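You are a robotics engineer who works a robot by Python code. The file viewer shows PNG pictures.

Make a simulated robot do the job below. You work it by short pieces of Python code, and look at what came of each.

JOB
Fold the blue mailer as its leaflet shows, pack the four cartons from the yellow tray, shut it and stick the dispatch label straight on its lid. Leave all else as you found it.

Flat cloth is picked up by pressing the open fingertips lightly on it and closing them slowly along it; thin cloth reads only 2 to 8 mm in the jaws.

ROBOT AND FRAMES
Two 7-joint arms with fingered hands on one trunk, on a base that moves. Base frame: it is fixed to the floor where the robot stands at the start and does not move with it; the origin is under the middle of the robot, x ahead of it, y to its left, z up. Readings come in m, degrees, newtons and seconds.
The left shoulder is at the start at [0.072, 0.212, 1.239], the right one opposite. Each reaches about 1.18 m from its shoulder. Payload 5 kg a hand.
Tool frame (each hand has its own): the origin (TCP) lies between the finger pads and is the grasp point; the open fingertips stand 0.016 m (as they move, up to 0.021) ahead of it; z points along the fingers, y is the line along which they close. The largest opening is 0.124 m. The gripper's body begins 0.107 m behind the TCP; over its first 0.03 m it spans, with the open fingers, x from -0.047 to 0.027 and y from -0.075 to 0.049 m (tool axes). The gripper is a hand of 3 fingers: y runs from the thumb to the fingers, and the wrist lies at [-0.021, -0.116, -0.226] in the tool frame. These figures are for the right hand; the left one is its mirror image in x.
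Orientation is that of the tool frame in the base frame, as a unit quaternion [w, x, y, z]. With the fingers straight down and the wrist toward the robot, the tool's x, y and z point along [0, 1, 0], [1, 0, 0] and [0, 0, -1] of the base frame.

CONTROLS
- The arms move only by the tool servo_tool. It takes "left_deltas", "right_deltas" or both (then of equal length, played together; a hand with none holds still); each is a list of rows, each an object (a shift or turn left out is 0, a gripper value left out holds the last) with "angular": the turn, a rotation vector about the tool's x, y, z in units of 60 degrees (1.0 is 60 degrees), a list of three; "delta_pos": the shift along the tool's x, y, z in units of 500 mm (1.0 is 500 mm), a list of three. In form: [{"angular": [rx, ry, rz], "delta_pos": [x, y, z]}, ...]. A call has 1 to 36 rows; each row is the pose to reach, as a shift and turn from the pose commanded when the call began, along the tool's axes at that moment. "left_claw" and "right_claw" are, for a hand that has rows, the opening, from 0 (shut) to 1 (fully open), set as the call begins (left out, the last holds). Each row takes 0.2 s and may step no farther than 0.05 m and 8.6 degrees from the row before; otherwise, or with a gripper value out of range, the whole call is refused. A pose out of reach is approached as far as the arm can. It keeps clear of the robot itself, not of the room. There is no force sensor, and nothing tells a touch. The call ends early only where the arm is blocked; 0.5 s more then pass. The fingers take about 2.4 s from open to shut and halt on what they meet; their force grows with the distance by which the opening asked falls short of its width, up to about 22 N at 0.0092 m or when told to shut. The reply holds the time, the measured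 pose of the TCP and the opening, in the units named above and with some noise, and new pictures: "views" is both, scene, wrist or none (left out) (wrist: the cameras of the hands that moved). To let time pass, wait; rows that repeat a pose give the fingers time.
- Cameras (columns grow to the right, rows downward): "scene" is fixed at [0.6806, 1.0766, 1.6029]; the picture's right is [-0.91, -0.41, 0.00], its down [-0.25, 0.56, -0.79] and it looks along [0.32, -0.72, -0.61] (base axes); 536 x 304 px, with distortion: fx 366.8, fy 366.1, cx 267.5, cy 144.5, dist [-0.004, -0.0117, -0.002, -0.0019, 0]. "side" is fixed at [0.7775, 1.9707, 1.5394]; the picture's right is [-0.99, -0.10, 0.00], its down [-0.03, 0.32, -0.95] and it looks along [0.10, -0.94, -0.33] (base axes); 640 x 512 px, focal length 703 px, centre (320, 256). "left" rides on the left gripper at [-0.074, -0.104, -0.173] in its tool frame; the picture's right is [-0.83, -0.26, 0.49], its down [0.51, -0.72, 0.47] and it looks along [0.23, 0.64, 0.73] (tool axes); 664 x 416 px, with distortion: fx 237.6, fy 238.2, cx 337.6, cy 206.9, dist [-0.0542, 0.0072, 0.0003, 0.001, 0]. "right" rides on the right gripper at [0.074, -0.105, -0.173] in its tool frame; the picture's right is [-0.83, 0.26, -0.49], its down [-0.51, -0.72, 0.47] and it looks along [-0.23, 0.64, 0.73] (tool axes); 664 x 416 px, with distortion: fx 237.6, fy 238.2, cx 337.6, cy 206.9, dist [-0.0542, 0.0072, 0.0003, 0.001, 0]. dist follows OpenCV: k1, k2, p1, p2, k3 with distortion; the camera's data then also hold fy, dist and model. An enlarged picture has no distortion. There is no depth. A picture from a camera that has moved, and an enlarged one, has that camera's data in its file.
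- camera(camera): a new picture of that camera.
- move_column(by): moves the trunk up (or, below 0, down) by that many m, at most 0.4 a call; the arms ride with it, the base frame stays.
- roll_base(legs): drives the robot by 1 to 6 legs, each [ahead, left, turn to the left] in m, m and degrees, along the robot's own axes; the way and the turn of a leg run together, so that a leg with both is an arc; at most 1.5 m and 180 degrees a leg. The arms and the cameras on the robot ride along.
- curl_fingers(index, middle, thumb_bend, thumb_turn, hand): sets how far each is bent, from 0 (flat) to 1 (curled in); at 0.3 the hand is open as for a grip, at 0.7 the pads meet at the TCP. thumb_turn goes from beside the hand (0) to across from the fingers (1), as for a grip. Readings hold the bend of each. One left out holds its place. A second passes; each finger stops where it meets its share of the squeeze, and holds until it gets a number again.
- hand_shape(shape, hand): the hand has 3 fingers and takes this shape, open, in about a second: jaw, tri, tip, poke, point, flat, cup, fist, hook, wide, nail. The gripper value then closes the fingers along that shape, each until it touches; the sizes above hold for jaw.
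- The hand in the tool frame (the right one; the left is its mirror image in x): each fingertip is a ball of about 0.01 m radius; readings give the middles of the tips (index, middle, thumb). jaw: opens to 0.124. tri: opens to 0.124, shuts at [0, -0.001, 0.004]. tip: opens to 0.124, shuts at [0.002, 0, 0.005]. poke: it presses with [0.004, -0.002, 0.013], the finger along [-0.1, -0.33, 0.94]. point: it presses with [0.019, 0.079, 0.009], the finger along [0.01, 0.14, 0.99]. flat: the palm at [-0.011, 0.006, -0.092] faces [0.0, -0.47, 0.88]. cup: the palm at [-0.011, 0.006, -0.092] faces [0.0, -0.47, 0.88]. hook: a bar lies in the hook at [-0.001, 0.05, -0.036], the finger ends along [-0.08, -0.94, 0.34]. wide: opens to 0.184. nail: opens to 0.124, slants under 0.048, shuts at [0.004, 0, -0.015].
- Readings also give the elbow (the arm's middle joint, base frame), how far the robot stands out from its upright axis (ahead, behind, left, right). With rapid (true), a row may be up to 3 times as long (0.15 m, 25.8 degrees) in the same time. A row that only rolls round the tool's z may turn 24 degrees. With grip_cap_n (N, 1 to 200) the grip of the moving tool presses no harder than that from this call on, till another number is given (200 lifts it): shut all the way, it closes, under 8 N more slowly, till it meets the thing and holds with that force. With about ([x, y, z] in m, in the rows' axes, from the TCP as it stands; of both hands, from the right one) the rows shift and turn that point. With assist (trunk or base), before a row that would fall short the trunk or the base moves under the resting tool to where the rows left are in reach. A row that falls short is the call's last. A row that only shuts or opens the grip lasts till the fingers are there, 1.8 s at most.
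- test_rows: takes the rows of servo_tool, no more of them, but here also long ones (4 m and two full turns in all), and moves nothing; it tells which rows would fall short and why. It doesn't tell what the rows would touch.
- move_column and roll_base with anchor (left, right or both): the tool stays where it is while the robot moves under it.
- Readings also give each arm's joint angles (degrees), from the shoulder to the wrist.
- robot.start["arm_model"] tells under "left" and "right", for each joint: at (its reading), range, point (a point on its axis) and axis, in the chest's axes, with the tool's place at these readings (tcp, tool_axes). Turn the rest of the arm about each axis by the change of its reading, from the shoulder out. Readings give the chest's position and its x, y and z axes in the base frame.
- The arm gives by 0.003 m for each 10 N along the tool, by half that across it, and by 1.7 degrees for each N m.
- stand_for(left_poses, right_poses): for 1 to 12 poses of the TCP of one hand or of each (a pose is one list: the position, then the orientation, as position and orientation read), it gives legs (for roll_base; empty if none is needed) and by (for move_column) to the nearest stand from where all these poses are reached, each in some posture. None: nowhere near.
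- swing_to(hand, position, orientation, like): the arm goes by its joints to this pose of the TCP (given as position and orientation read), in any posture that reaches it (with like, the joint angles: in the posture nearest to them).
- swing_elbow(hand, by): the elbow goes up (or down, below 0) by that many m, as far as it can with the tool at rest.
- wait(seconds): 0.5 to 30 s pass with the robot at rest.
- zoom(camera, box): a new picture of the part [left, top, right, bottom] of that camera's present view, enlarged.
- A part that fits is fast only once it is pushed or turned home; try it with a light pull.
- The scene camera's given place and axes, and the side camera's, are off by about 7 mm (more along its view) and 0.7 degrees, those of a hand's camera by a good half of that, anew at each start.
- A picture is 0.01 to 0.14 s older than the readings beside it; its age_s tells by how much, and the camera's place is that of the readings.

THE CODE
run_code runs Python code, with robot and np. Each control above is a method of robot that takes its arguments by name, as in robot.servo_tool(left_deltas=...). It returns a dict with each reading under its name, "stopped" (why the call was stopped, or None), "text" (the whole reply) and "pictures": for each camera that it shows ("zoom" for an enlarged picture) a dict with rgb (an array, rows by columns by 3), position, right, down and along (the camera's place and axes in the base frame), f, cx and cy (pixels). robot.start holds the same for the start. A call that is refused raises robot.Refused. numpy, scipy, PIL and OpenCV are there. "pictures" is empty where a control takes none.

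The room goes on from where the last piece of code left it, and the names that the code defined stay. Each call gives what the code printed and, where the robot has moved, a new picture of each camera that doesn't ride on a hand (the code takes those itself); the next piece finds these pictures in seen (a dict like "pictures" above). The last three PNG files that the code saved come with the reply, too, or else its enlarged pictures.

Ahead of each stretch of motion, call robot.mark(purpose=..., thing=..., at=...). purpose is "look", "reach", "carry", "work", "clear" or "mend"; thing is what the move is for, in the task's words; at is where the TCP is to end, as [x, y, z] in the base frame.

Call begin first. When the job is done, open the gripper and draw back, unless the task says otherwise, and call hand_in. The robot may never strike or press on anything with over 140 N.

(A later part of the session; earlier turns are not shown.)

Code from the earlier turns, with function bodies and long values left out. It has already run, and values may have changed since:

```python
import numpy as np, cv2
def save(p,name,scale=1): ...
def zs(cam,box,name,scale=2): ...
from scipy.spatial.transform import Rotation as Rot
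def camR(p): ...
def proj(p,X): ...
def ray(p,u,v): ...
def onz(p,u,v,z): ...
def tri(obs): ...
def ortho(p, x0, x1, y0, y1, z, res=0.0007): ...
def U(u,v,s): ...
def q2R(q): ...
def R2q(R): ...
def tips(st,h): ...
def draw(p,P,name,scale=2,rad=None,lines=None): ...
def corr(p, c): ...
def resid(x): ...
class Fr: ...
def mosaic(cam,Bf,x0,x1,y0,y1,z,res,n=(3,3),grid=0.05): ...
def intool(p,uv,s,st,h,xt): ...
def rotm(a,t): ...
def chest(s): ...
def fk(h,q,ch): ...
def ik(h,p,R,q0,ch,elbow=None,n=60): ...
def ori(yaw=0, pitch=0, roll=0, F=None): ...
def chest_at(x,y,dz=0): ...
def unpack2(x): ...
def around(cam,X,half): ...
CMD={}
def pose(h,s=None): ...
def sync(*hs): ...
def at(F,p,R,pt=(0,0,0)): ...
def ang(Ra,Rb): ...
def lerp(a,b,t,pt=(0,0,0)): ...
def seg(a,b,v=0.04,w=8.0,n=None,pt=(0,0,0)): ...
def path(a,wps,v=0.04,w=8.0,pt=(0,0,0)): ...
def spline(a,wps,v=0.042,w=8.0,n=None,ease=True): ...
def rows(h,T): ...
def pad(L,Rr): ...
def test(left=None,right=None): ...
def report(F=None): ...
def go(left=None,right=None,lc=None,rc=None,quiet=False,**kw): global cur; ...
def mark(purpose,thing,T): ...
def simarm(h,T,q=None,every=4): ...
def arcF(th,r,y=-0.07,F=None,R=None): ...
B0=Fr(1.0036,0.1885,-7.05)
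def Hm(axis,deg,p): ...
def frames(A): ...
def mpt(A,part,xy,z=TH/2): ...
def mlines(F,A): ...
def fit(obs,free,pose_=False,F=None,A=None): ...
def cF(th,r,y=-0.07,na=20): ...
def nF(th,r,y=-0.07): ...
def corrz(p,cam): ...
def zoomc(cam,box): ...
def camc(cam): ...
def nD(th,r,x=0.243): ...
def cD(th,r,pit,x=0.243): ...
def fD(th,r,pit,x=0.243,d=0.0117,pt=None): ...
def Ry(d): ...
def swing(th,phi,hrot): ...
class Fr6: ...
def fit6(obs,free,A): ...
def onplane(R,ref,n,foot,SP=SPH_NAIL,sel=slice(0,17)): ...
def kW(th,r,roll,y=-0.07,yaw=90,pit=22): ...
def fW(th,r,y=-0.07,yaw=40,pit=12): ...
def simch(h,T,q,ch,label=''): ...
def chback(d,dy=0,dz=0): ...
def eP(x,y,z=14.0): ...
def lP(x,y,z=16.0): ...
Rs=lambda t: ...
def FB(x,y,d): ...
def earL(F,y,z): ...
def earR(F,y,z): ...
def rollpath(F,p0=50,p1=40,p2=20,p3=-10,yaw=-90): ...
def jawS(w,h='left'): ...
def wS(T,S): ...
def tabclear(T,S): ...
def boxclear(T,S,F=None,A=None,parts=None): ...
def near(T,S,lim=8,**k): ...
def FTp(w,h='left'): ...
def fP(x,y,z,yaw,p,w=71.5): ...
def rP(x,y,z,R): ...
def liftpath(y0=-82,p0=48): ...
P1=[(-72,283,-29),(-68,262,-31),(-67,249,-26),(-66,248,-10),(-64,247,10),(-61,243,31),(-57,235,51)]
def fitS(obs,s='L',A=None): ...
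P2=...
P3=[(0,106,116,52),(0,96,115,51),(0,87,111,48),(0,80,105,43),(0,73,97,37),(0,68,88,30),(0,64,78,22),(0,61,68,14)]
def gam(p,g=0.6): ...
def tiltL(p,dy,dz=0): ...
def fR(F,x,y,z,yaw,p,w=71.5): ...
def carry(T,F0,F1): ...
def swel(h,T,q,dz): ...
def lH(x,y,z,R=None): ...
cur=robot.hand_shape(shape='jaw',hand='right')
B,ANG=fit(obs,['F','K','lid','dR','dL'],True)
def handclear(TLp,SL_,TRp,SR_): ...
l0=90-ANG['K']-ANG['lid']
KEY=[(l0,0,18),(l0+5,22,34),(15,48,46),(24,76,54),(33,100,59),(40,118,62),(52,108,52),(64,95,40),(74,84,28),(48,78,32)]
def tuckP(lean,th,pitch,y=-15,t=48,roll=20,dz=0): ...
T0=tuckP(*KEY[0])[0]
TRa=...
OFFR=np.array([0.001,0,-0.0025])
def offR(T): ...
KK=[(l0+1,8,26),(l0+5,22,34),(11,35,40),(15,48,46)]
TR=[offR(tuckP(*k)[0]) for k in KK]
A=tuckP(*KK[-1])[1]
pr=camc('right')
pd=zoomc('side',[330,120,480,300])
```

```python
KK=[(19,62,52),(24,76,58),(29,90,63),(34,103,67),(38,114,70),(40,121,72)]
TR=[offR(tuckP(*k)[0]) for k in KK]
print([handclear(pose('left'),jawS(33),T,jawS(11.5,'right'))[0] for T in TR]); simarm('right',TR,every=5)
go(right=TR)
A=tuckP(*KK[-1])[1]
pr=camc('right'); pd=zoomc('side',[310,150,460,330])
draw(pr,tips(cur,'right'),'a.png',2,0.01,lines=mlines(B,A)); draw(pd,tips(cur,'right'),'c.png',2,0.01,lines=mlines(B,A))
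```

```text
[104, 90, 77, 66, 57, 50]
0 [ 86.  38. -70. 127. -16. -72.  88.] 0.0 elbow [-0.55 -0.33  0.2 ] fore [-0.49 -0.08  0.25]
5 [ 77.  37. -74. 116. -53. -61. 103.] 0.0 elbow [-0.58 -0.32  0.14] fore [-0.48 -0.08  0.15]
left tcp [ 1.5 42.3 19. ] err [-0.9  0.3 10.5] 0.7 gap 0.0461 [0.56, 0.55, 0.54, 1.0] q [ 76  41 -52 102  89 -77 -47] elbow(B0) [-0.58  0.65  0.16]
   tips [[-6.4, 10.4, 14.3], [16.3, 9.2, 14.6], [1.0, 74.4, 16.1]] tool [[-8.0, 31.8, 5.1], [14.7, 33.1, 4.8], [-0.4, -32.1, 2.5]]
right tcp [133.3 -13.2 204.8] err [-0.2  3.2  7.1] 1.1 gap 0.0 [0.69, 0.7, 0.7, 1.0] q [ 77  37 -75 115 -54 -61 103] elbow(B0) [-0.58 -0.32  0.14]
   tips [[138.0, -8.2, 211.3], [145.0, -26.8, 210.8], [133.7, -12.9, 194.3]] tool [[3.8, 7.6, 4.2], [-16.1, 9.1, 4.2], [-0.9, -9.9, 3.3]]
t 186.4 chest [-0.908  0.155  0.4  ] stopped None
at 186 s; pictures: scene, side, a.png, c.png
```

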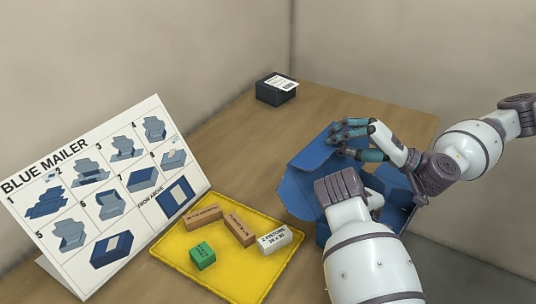

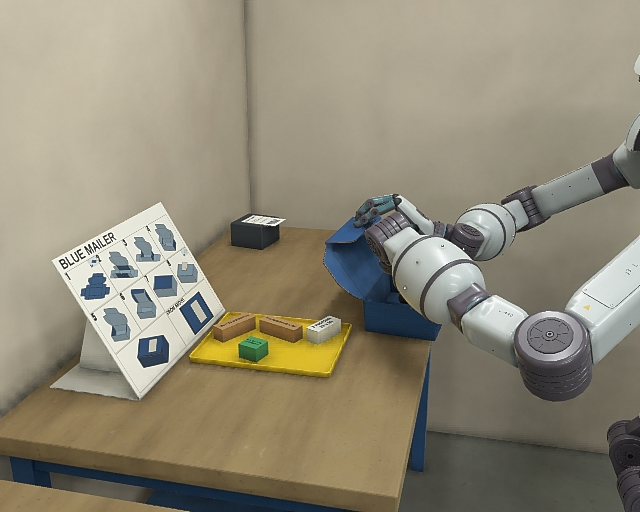

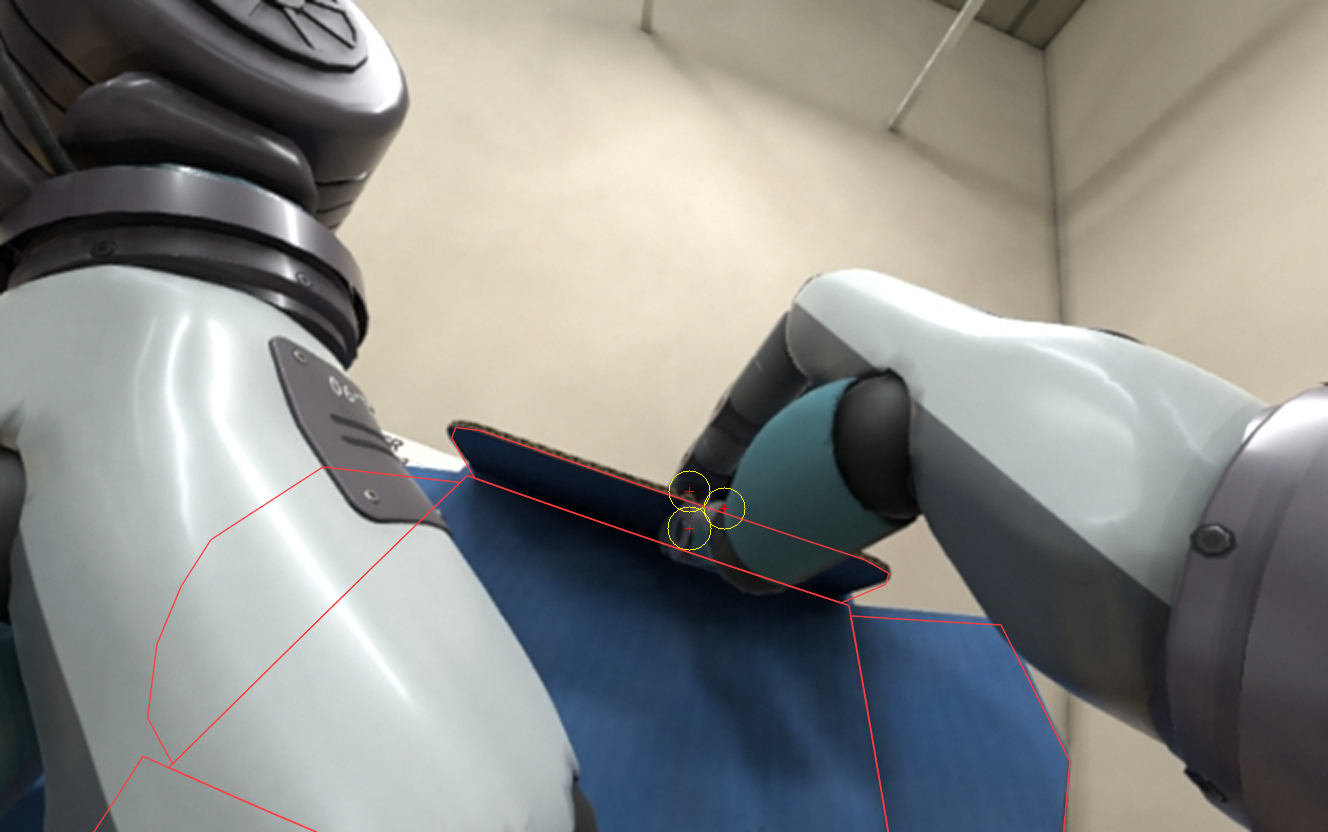

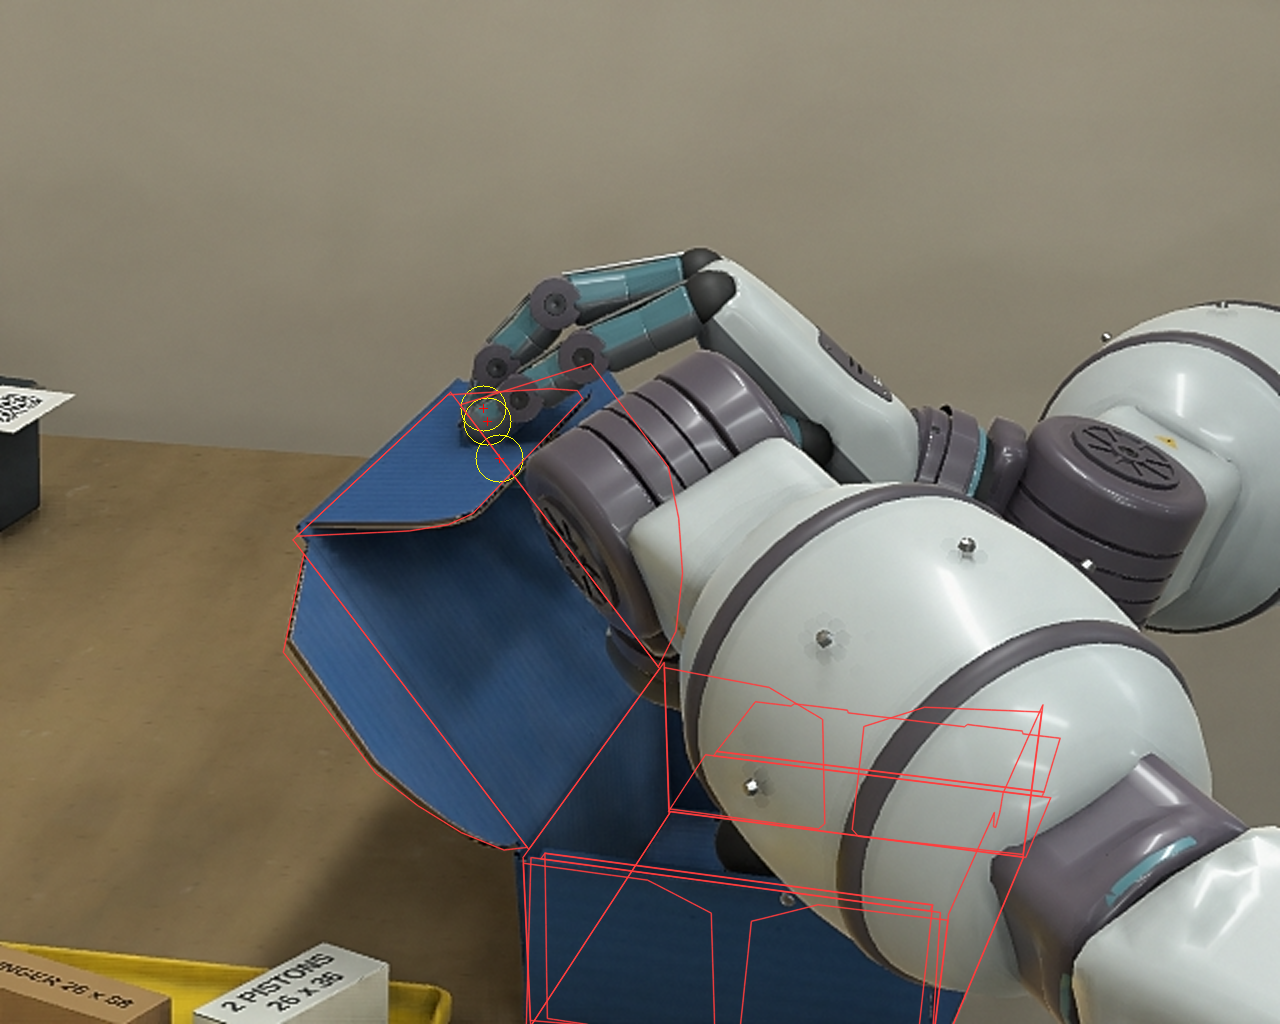

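```python
KK=[(44,118,68),(51,110,60),(58,101,52),(65,93,44),(71,87,37),(75,84,31),(76,84,30),(76,84,30),(76,84,30),(76,84,30),(73,83,30),(65,81,31),(56,79,32),(50,78,33)]
TR=[offR(tuckP(*k)[0]) for k in KK]
print([handclear(pose('left'),jawS(33),T,jawS(11.5,'right'))[0] for T in TR])
mark('work','lid of the mailer',TR); go(right=TR)
A=tuckP(*KK[-1])[1]
pd=zoomc('side',[310,150,460,330]); draw(pd,tips(cur,'right'),'b.png',2,0.01,lines=mlines(B,A))
T0=CMD['right']
TR=[T0,(T0[0]-T0[1][:,2]*0.004,T0[1]),(T0[0]-T0[1][:,2]*0.025,T0[1]),(T0[0]-T0[1][:,2]*0.055,T0[1])]
mark('clear','lid of the mailer',TR); go(right=TR,rc=0.6)
pr=camc('right'); pd=zoomc('side',[310,150,460,330])
draw(pr,None,'a.png',2,lines=mlines(B,A)); draw(pd,tips(cur,'right'),'c.png',2,0.01,lines=mlines(B,A))
```

```text
[50, 55, 67, 81, 86, 93, 94, 94, 94, 94, 95, 99, 106, 112]
left tcp [ 1.8 42.3 19.3] err [-0.6  0.2 10.8] 0.4 gap 0.0445 [0.56, 0.55, 0.56, 1.0] q [ 76  40 -52 102  89 -77 -46] elbow(B0) [-0.58  0.65  0.16]
   tips [[-6.0, 10.4, 14.4], [16.7, 9.2, 14.7], [1.2, 74.4, 16.6]] tool [[-8.0, 31.8, 5.1], [14.7, 33.1, 4.8], [-0.4, -32.1, 2.5]]
right tcp [179.4 -14.2 215.7] err [0.5 2.2 0.1] 0.2 gap 0.0 [0.7, 0.71, 0.7, 1.0] q [ 94  36 -71 114  10 -67  86] elbow(B0) [-0.52 -0.32  0.24]
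   tips [[186.1, -2.8, 218.0], [190.0, -27.6, 212.8], [172.2, -13.1, 206.5]] tool [[10.1, 6.9, 5.5], [-15.4, 7.3, 3.2], [-0.3, -11.0, 3.9]]
t 189.7 chest [-0.908  0.154  0.4  ] stopped None
left tcp [ 1.8 42.4 19.3] err [-0.6  0.3 10.8] 0.4 gap 0.0447 [0.56, 0.55, 0.56, 1.0] q [ 76  40 -52 102  89 -77 -46] elbow(B0) [-0.58  0.65  0.16]
   tips [[-6.0, 10.5, 14.4], [16.7, 9.3, 14.7], [1.2, 74.4, 16.6]] tool [[-8.0, 31.8, 5.1], [14.7, 33.1, 4.8], [-0.4, -32.1, 2.5]]
right tcp [153.2 -33.1 256.3] err [ 2.5  2.1 -2.6] 0.2 gap 0.0717 [0.47, 0.46, 0.47, 1.0] q [ 96  39 -69 119  14 -70  85] elbow(B0) [-0.52 -0.34  0.26]
   tips [[193.7, -22.7, 280.0], [198.0, -46.4, 274.0], [115.3, -32.1, 227.3]] tool [[8.9, 46.9, 5.7], [-15.9, 47.2, 4.5], [-0.3, -47.6, 3.7]]
t 193.0 chest [-0.908  0.156  0.4  ] stopped None
at 193 s; pictures: scene, side, b.png, a.png, c.png
```

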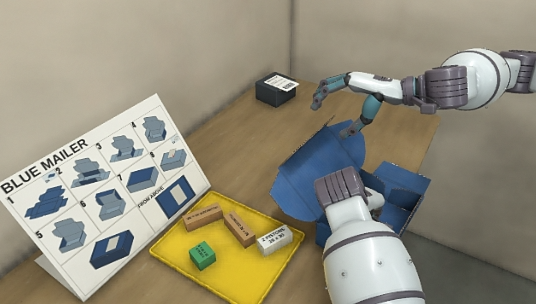

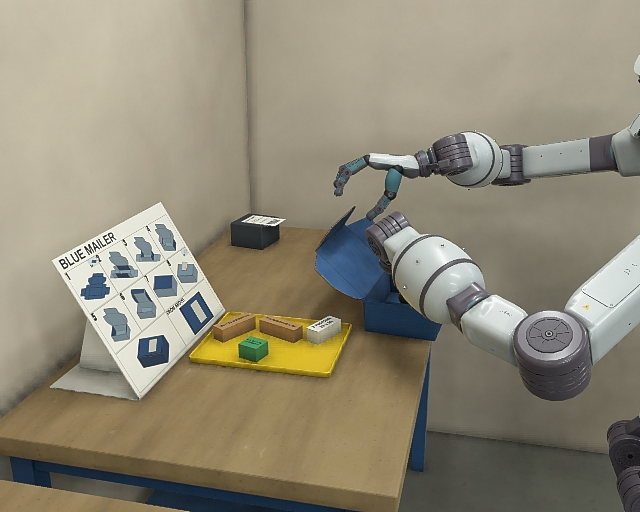

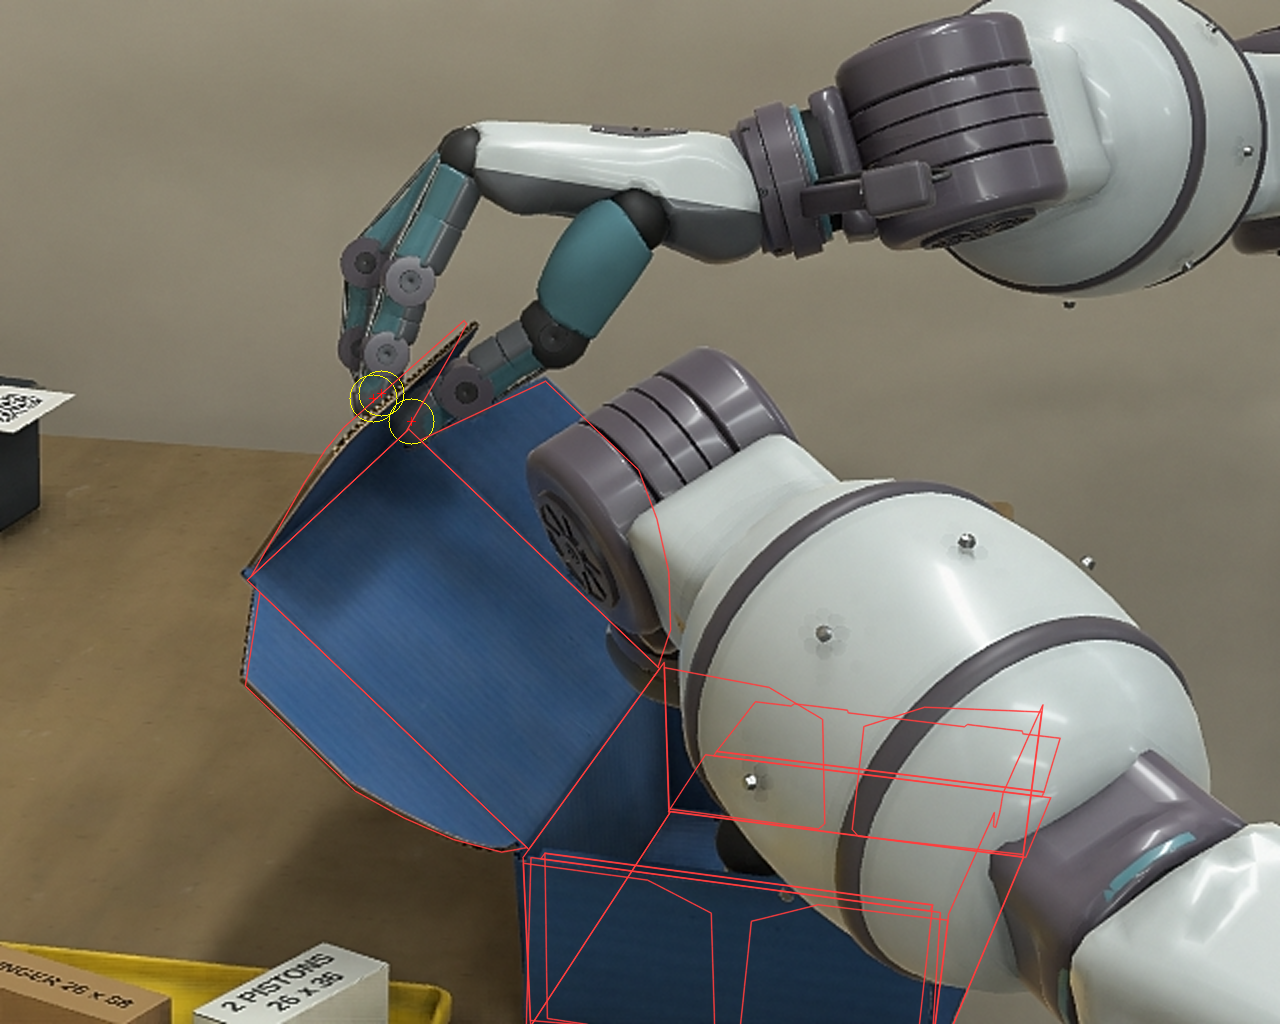

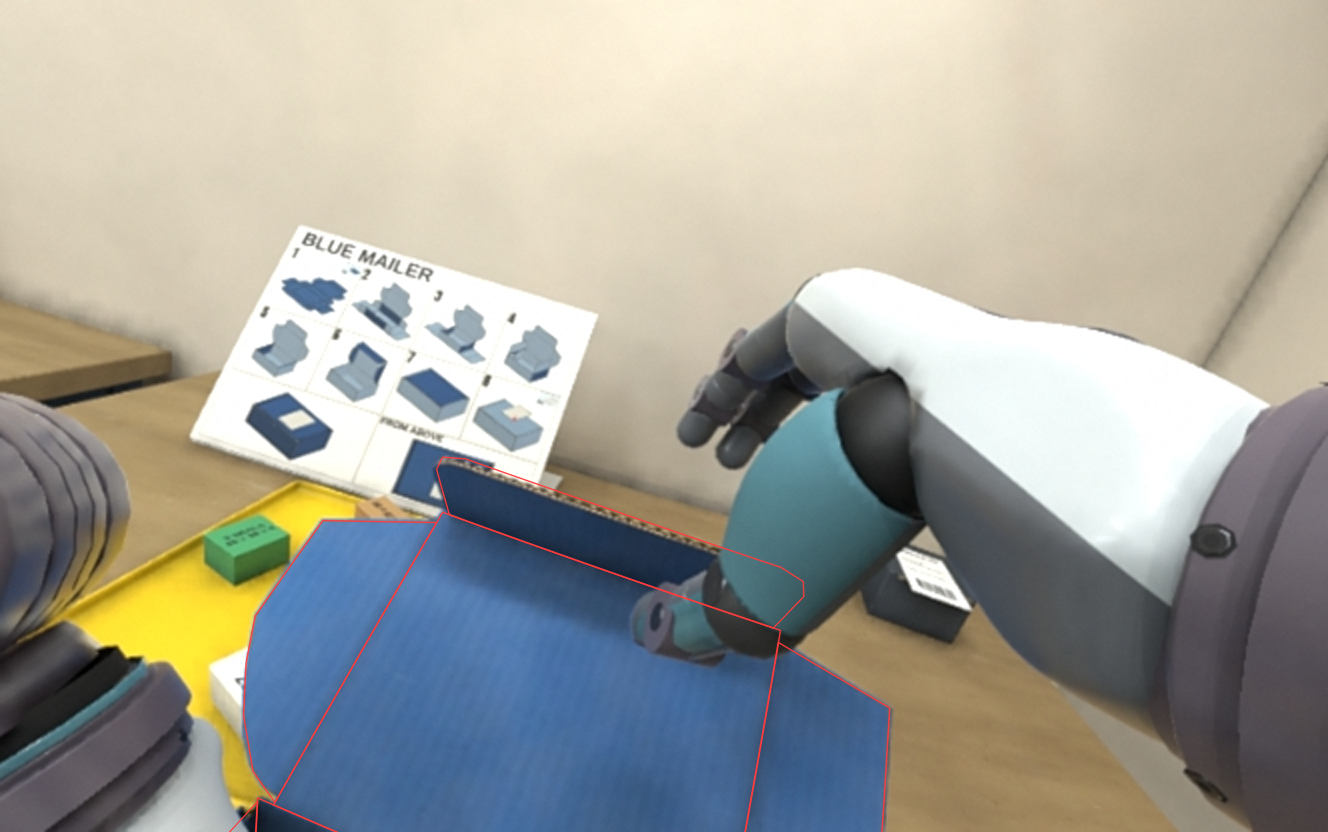

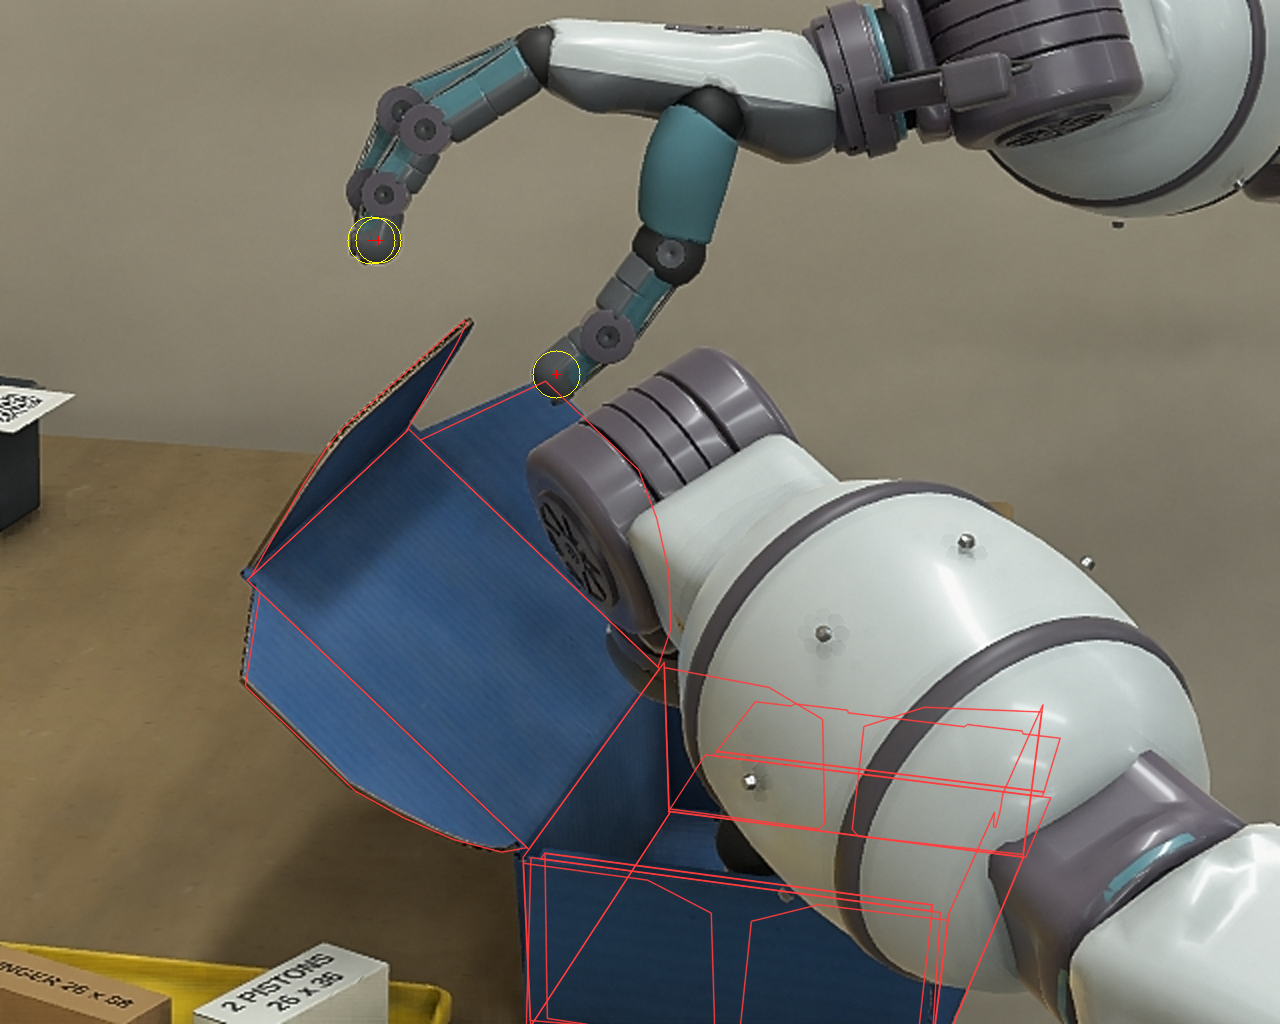

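```python
ANG=dict(A)
edge=[B0.w(np.array([[-0.368,-0.445,0],[-0.368,0.6,0]]))]
ps=zoomc('scene',[330,90,470,270]); draw(ps,None,'a.png',2,lines=mlines(B,ANG)+edge)
def fr(x,y,z,yaw,p,w=71.5): return fR(B,x,y,z,yaw,p,w)
W2=[at(B,[0.085,-0.16,0.25],ori(25,22,14)),at(B,[0.0,-0.29,0.15],ori(62,18,5)),at(B,[-0.08,-0.35,0.02],ori(80,33,0)),fr(-80,305,-22,-82,48)]
rest=[fr(-66,248,-10,-82,48),fr(-44,193,100,-84,48,59),fr(-2,112,113,-90,52,40),fr(0,61,68,-90,14,38),fr(0,103,25,-90,-7,15)]
TR=spline(CMD['right'],W2); print(len(TR))
for dz in (0,-0.1,-0.16):
    q=np.array(cur['right_joint angles'])
    if dz: q=swel('right',CMD['right'],q,dz)
    q=simarm('right',TR,q,every=4); simarm('right',path(TR[-1],rest),q,every=5); print()
print([(near(T,jawS(71.5,'right')),tabclear(T,jawS(71.5,'right'))[0]) for T in TR])
```

```text
16
0 [ 97.  43. -68. 121.  19. -68.  82.] 0.0 elbow [-0.54 -0.36  0.27] fore [-0.45 -0.12  0.33]
4 [101.  66. -71. 124.  59. -44.  47.] 0.0 elbow [-0.68 -0.48  0.34] fore [-0.52 -0.28  0.38]
8 [ 96.  78. -75. 119. 111. -37. -28.] 0.0 elbow [-0.77 -0.52  0.35] fore [-0.55 -0.37  0.34]
12 [  74.   84.  -74.  111.  160.  -41. -102.] 0.0 elbow [-0.83 -0.53  0.34] fore [-0.61 -0.43  0.23]
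13 [  49.   80.  -52.  106.  164.  -47. -111.] 0.0034 elbow [-0.84 -0.52  0.3 ] fore [-0.62 -0.44  0.18]
15 [  33.   69.  -37.   96.  164.  -58. -118.] 0.0 elbow [-0.85 -0.49  0.2 ] fore [-0.62 -0.44  0.08]
0 [  35.   67.  -38.   97.  162.  -55. -115.] 0.0 elbow [-0.84 -0.49  0.19] fore [-0.61 -0.42  0.08]
5 [ 49.  67. -41. 109. 156. -46. -97.] 0.0 elbow [-0.8  -0.49  0.21] fore [-0.57 -0.37  0.16]
10 [ 74.  56. -59. 106. 133. -44. -73.] 0.0 elbow [-0.67 -0.44  0.2 ] fore [-0.47 -0.27  0.19]
15 [ 99.  49. -83. 109.  95. -55. -31.] 0.0 elbow [-0.57 -0.4   0.29] fore [-0.42 -0.18  0.28]
16 [102.  47. -86. 109.  91. -60. -27.] 0.0 elbow [-0.55 -0.38  0.3 ] fore [-0.41 -0.16  0.28]

swung [ 81.  32. -50. 119.  11. -74.  69.] [-0.54 -0.29  0.16]
0 [ 81.  36. -49. 121.  17. -72.  67.] 0.0 elbow [-0.56 -0.32  0.17] fore [-0.45 -0.1   0.29]
4 [ 80.  60. -44. 124.  59. -55.  39.] 0.0 elbow [-0.67 -0.46  0.25] fore [-0.51 -0.27  0.34]
8 [ 70.  74. -45. 119. 104. -44. -24.] 0.0 elbow [-0.78 -0.51  0.3 ] fore [-0.55 -0.36  0.32]
12 [ 42.  81. -39. 111. 152. -43. -95.] 0.0 elbow [-0.85 -0.53  0.31] fore [-0.62 -0.43  0.22]
15 [  33.   69.  -37.   96.  164.  -58. -118.] 0.0 elbow [-0.85 -0.49  0.2 ] fore [-0.62 -0.44  0.08]
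0 [  35.   67.  -38.   97.  162.  -55. -115.] 0.0 elbow [-0.84 -0.49  0.19] fore [-0.61 -0.42  0.08]
5 [ 49.  67. -41. 109. 156. -46. -97.] 0.0 elbow [-0.8  -0.49  0.21] fore [-0.57 -0.37  0.16]
10 [ 74.  56. -59. 106. 133. -44. -73.] 0.0 elbow [-0.67 -0.44  0.2 ] fore [-0.47 -0.27  0.19]
15 [ 99.  49. -83. 109.  95. -55. -31.] 0.0 elbow [-0.57 -0.4   0.29] fore [-0.42 -0.18  0.28]
16 [102.  47. -86. 109.  91. -60. -27.] 0.0 elbow [-0.55 -0.38  0.3 ] fore [-0.41 -0.16  0.28]

swung [ 73.  25. -39. 119.   9. -76.  58.] [-0.56 -0.24  0.1 ]
0 [ 73.  28. -38. 121.  14. -75.  56.] 0.0 elbow [-0.57 -0.27  0.11] fore [-0.46 -0.08  0.27]
4 [ 68.  51. -28. 124.  58. -65.  32.] 0.0 elbow [-0.67 -0.42  0.18] fore [-0.51 -0.25  0.31]
8 [ 54.  66. -23. 119.  97. -55. -22.] 0.0 elbow [-0.78 -0.49  0.22] fore [-0.55 -0.36  0.29]
12 [ 20.  65.  -5. 111. 128. -55. -77.] 0.0 elbow [-0.89 -0.49  0.18] fore [-0.63 -0.41  0.17]
15 [ 19.  50.  -5.  96. 137. -69. -97.] 0.0 elbow [-0.91 -0.42  0.08] fore [-0.65 -0.41  0.03]
0 [ 21.  49.  -7.  97. 135. -66. -95.] 0.0 elbow [-0.9  -0.42  0.07] fore [-0.64 -0.39  0.03]
5 [ 33.  51. -13. 109. 131. -57. -78.] 0.0 elbow [-0.83 -0.42  0.09] fore [-0.58 -0.34  0.11]
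10 [ 57.  46. -33. 106. 114. -57. -61.] 0.0 elbow [-0.7  -0.39  0.1 ] fore [-0.48 -0.25  0.15]
15 [ 78.  43. -55. 109.  84. -72. -31.] 0.0 elbow [-0.6  -0.37  0.17] fore [-0.43 -0.17  0.23]
16 [ 81.  42. -58. 109.  80. -77. -28.] 0.0 elbow [-0.58 -0.36  0.18] fore [-0.42 -0.15  0.23]

[({}, 208), ({}, 210), ({}, 211), ({}, 211), ({}, 202), ({}, 186), ({}, 165), ({}, 141), ({}, 117), ({}, 90), ({}, 66), ({}, 56), ({}, 54), ({}, 33), ({}, 27), ({}, 29)]
at 193 s; pictures: a.png
```

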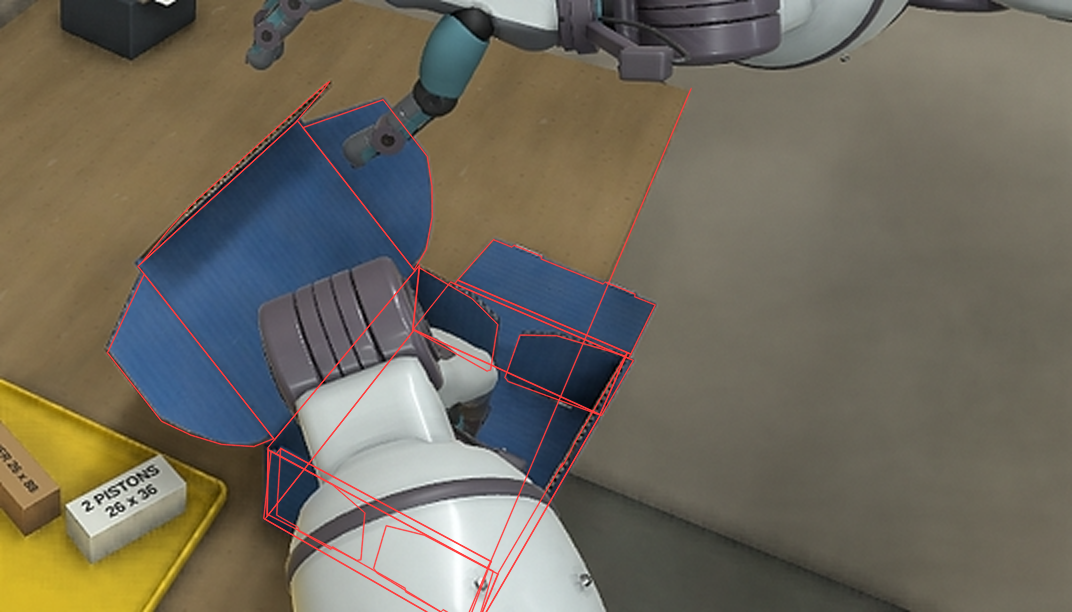

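```python
mark('reach','right side panel of the mailer',TR)
cur=robot.swing_elbow(hand='right',by=-0.16); report()
simarm('right',TR,every=5)
go(right=TR,rc=1.0)
pl=camc('left'); pr=camc('right'); ps=zoomc('scene',[330,90,470,270])
draw(pl,tips(cur,'right'),'a.png',2,0.01,mlines(B,ANG)); draw(ps,tips(cur,'right'),'b.png',2,0.01,mlines(B,ANG)+edge)
```

```text
left tcp [ 1.8 42.3 19.3] err [-0.6  0.2 10.8] 0.4 gap 0.0447 [0.56, 0.55, 0.56, 1.0] q [ 76  41 -52 102  89 -77 -46] elbow(B0) [-0.58  0.65  0.16]
   tips [[-6.0, 10.4, 14.4], [16.7, 9.2, 14.7], [1.2, 74.4, 16.6]] tool [[-8.0, 31.8, 5.1], [14.7, 33.1, 4.8], [-0.4, -32.1, 2.5]]
right tcp [153.2 -33.2 256.7] err [ 2.5  2.  -2.2] 0.2 gap 0.0717 [0.46, 0.46, 0.47, 1.0] q [ 75  27 -42 119   9 -75  60] elbow(B0) [-0.55 -0.25  0.11]
   tips [[193.7, -22.8, 280.4], [198.1, -46.5, 274.4], [115.3, -32.2, 227.7]] tool [[8.9, 46.9, 5.7], [-15.9, 47.2, 4.5], [-0.3, -47.6, 3.7]]
t 194.5 chest [-0.908  0.154  0.4  ] stopped None
0 [ 74.  30. -40. 121.  15. -75.  58.] 0.0 elbow [-0.56 -0.28  0.12] fore [-0.46 -0.09  0.27]
5 [ 68.  58. -30. 123.  68. -57.  21.] 0.0 elbow [-0.7  -0.46  0.21] fore [-0.53 -0.29  0.32]
10 [ 37.  74. -19. 117. 121. -45. -54.] 0.0 elbow [-0.84 -0.52  0.26] fore [-0.6  -0.4   0.25]
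15 [  20.   55.  -10.   96.  142.  -66. -101.] 0.0 elbow [-0.9  -0.44  0.11] fore [-0.64 -0.42  0.04]
left tcp [ 1.8 42.3 19.3] err [-0.6  0.2 10.8] 0.4 gap 0.0447 [0.56, 0.55, 0.56, 1.0] q [ 76  41 -52 102  89 -77 -46] elbow(B0) [-0.58  0.65  0.16]
   tips [[-6.0, 10.4, 14.4], [16.7, 9.2, 14.7], [1.2, 74.4, 16.6]] tool [[-8.0, 31.8, 5.1], [14.7, 33.1, 4.8], [-0.4, -32.1, 2.5]]
right tcp [ -92.8 -354.6  -68.9] err [-2.1  1.   2.9] 0.4 gap 0.1166 [0.3, 0.3, 0.35, 0.97] q [ 19  52  -6  96 139 -68 -98] elbow(B0) [-0.9  -0.43  0.09]
   tips [[-94.6, -303.2, -17.6], [-69.2, -305.9, -18.3], [-99.6, -400.5, -124.1]] tool [[9.0, 72.0, 3.8], [-16.6, 72.0, 4.9], [0.4, -72.1, 1.9]]
t 198.2 chest [-0.908  0.154  0.4  ] stopped None
at 198 s; pictures: scene, side, a.png, b.png
```

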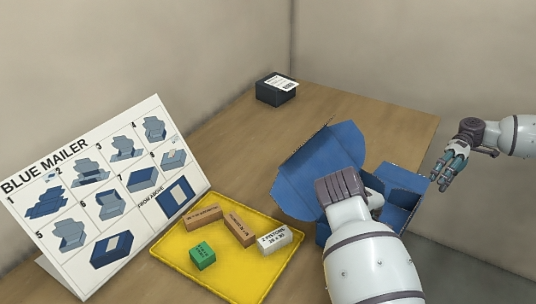

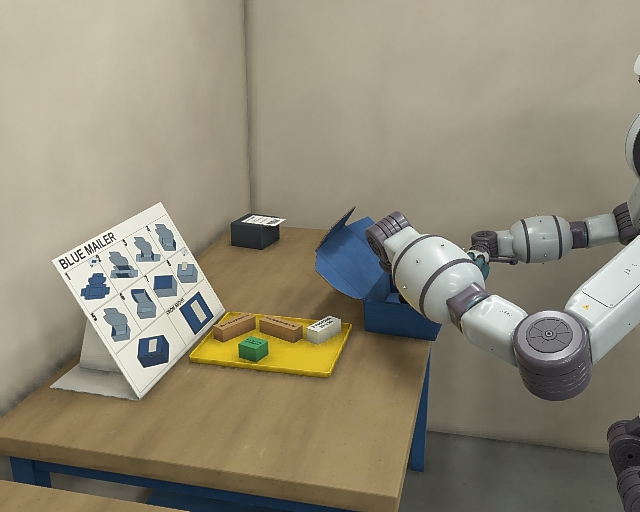

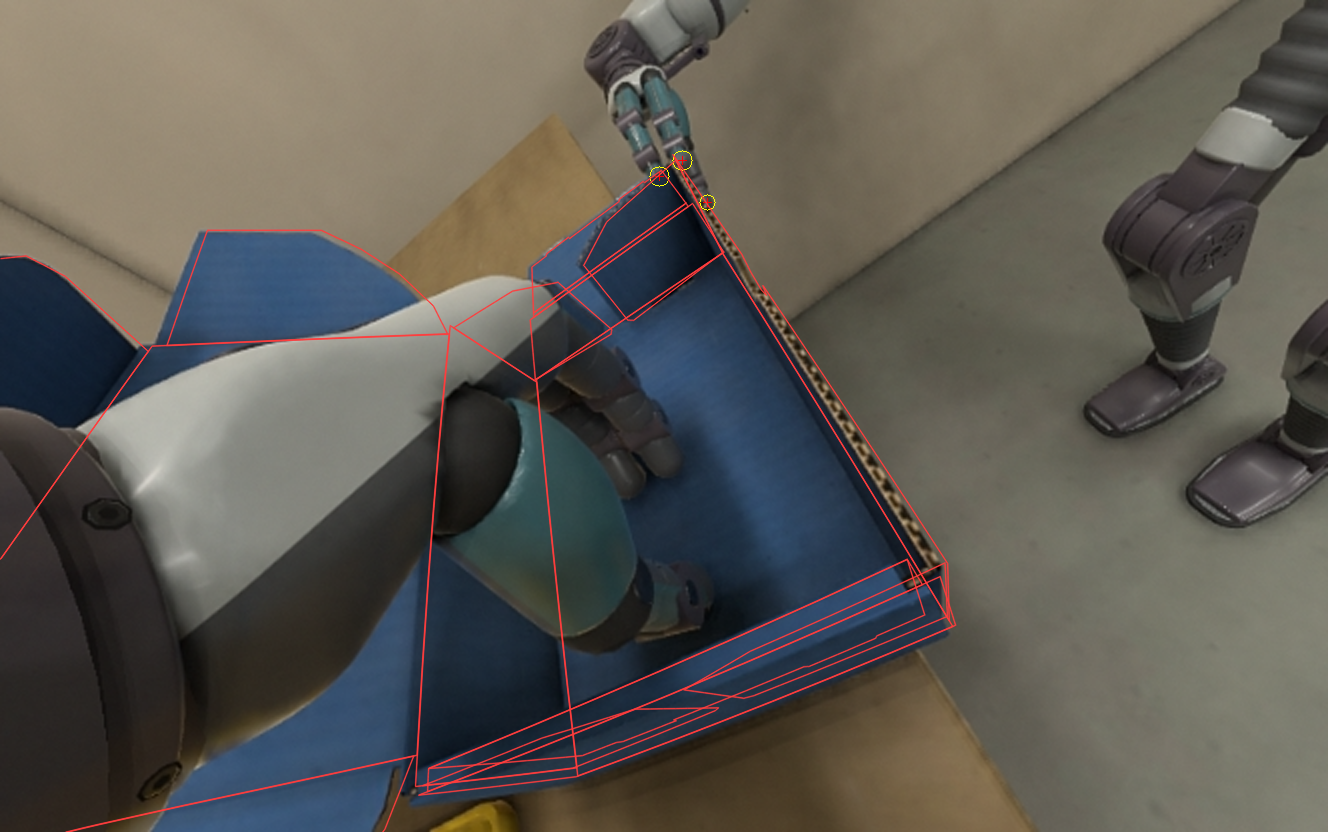

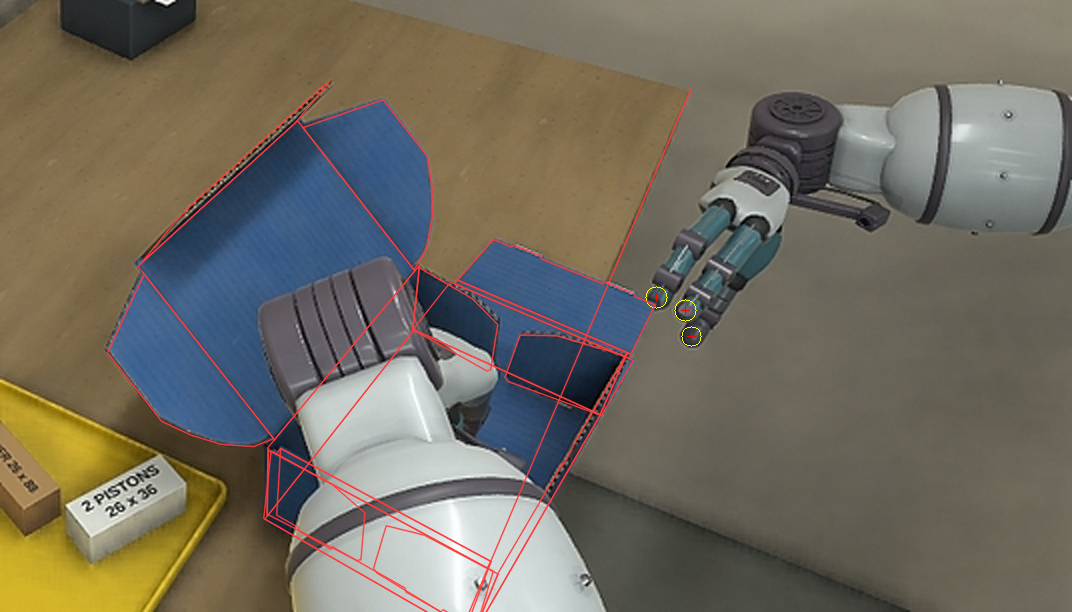

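```python
TR=[fr(a[0]+1,a[1]+2,a[2],-82,48) for a in P1]
mark('work','right side panel of the mailer',TR); go(right=TR,quiet=True)
print((B.l(tips(cur,'right'))*1000).round(1))
ps=zoomc('scene',[330,90,470,270]); A=dict(ANG,sR=23.7,aR=10,bR=10); draw(ps,tips(cur,'right'),'a.png',2,0.01,mlines(B,A))
TR=[fr(a[0],a[1]+3,*a[2:]) for a in P2]
go(right=TR,rc=0.475)
A=dict(ANG,sR=92,aR=9,bR=9)
pl=camc('left'); ps=zoomc('scene',[330,90,470,270])
draw(pl,tips(cur,'right'),'b.png',2,0.01,mlines(B,A)); draw(ps,tips(cur,'right'),'c.png',2,0.01,mlines(B,A))
```

```text
[[ -67.9 -233.5   52.5]
 [ -44.1 -236.6   50.5]
 [ -72.4 -331.5  -53.4]]
left tcp [ 1.7 42.1 19.3] err [-0.7  0.1 10.8] 0.4 gap 0.0447 [0.56, 0.55, 0.56, 1.0] q [ 76  40 -52 102  89 -77 -46] elbow(B0) [-0.58  0.65  0.16]
   tips [[-6.1, 10.3, 14.4], [16.6, 9.1, 14.7], [1.1, 74.2, 16.6]] tool [[-8.0, 31.8, 5.1], [14.7, 33.1, 4.8], [-0.4, -32.1, 2.5]]
right tcp [  -4.1 -144.3   85.6] err [ 1.4 -0.7  1. ] 0.3 gap 0.0536 [0.55, 0.52, 0.54, 1.0] q [ 48  42 -25 102 129 -60 -75] elbow(B0) [-0.73 -0.37  0.06]
   tips [[-13.7, -120.5, 109.8], [10.9, -118.2, 112.4], [-5.5, -164.0, 56.1]] tool [[9.5, 33.8, 4.0], [-15.1, 37.1, 4.1], [1.5, -35.4, 2.6]]
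t 202.6 chest [-0.909  0.154  0.4  ] stopped None
at 203 s; pictures: scene, side, a.png, b.png, c.png
```

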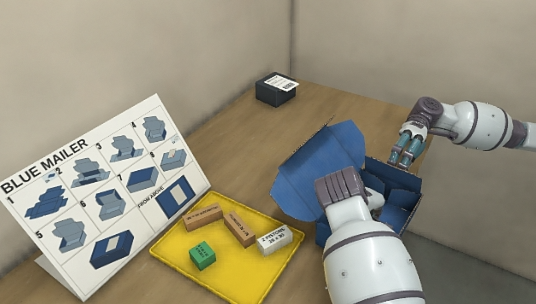

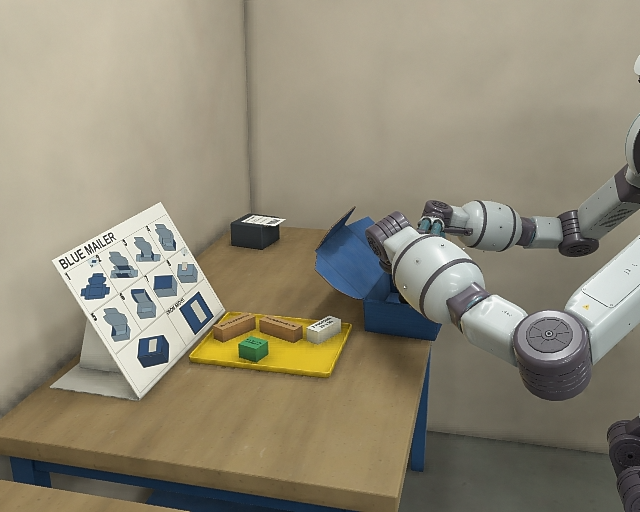

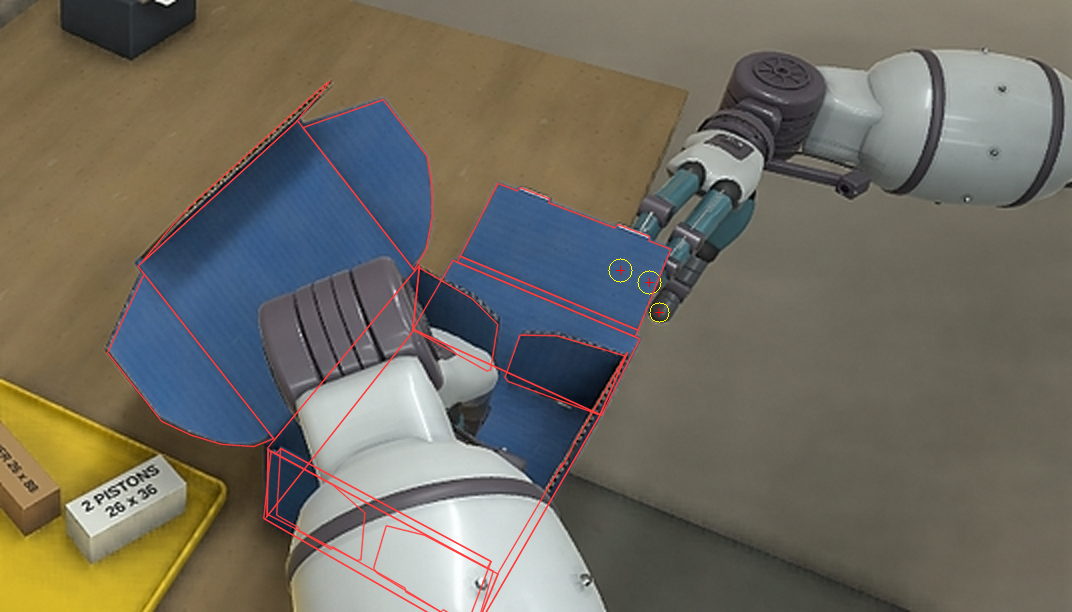

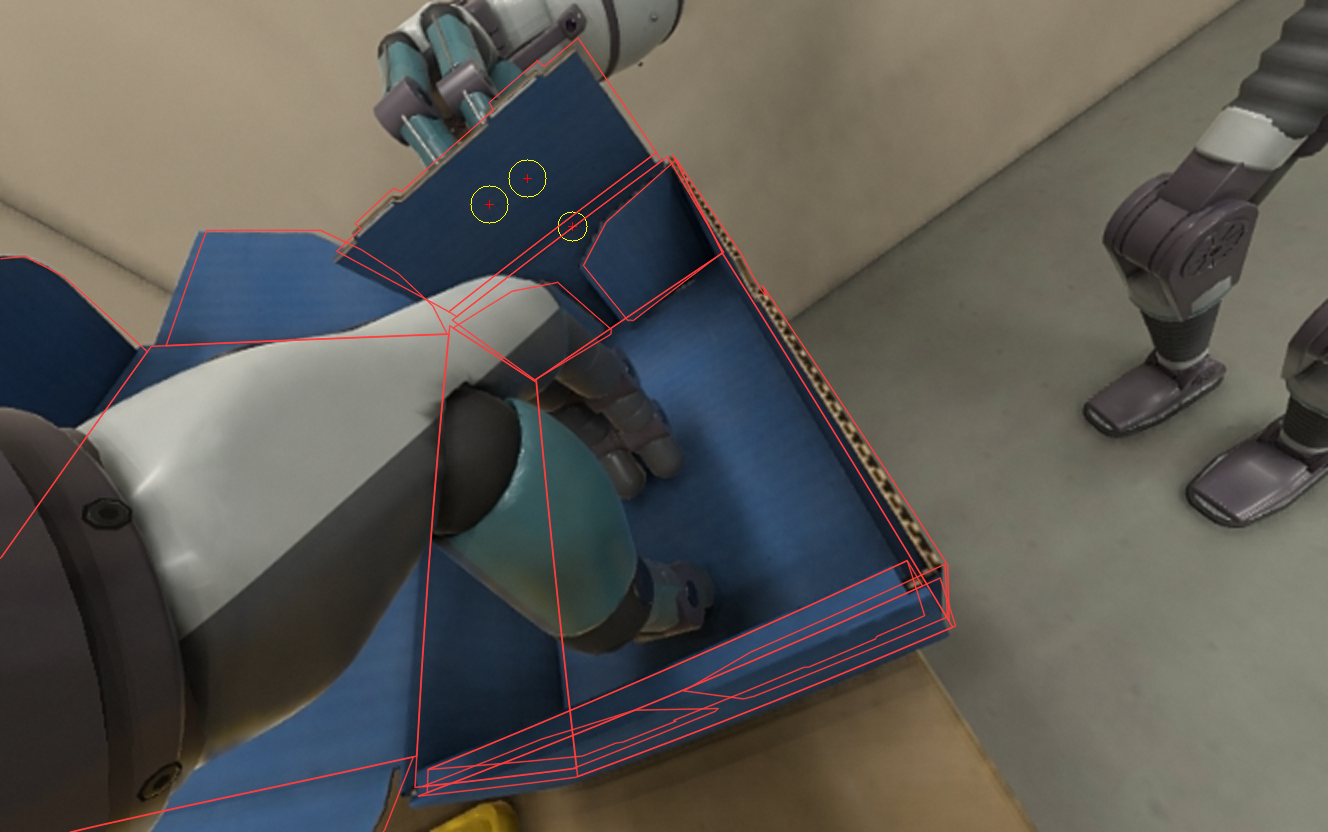

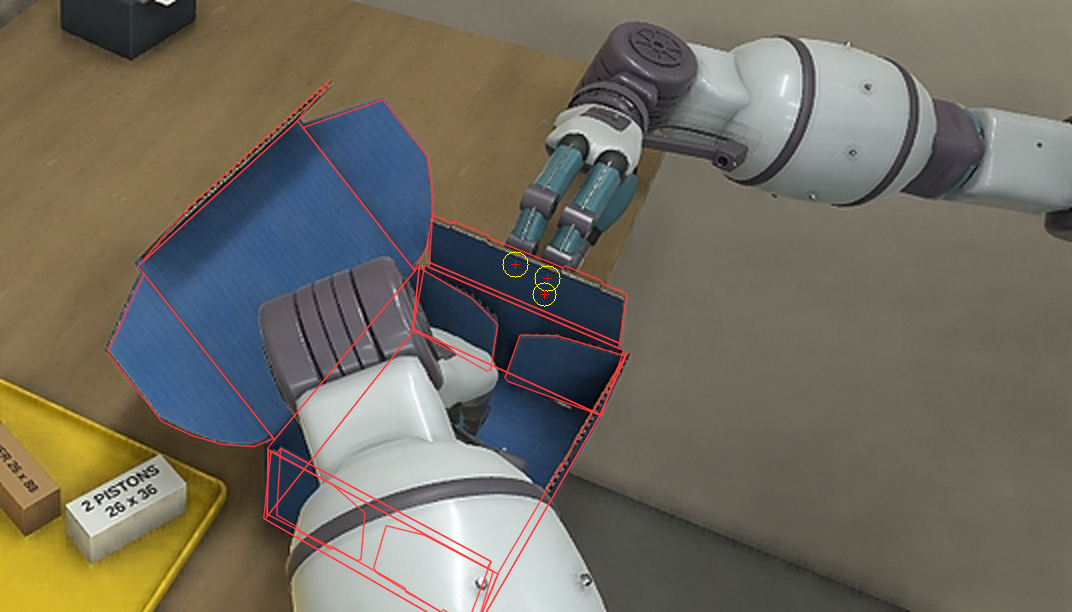

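```python
OFF=np.array([-1,-0.5,-1.5])
TR=[fr(*(np.array(a[:3])+OFF),-90,a[3],38) for a in P3]
print([handclear(pose('left'),jawS(33),T,jawS(38,'right'))[0] for T in TR])
mark('work','right inner panel of the mailer',TR); go(right=TR)
A=dict(ANG,sR=90,aR=56,bR=56)
pl=camc('left'); ps=zoomc('scene',[330,90,470,270])
draw(pl,tips(cur,'right'),'b.png',2,0.01,mlines(B,A)); draw(ps,tips(cur,'right'),'c.png',2,0.01,mlines(B,A))
```

```text
[84, 74, 64, 56, 48, 40, 33, 29]
left tcp [ 1.6 42.5 19.3] err [-0.8  0.5 10.8] 0.4 gap 0.0447 [0.56, 0.55, 0.56, 1.0] q [ 76  40 -52 102  89 -77 -46] elbow(B0) [-0.58  0.65  0.16]
   tips [[-6.2, 10.7, 14.4], [16.5, 9.5, 14.7], [1.1, 74.6, 16.6]] tool [[-8.0, 31.8, 5.1], [14.7, 33.1, 4.8], [-0.4, -32.1, 2.5]]
right tcp [ -4.7 -98.1  63. ] err [-0.2  0.5  0.8] 0.5 gap 0.0599 [0.51, 0.5, 0.51, 1.0] q [ 73  45 -50 110  94 -62 -39] elbow(B0) [-0.63 -0.38  0.16]
   tips [[-13.5, -59.3, 67.8], [10.6, -58.6, 68.2], [-4.7, -136.4, 50.1]] tool [[8.7, 38.8, 4.9], [-15.4, 39.5, 4.8], [0.1, -40.3, 3.1]]
t 204.7 chest [-0.909  0.155  0.4  ] stopped None
at 205 s; pictures: scene, side, b.png, c.png
```

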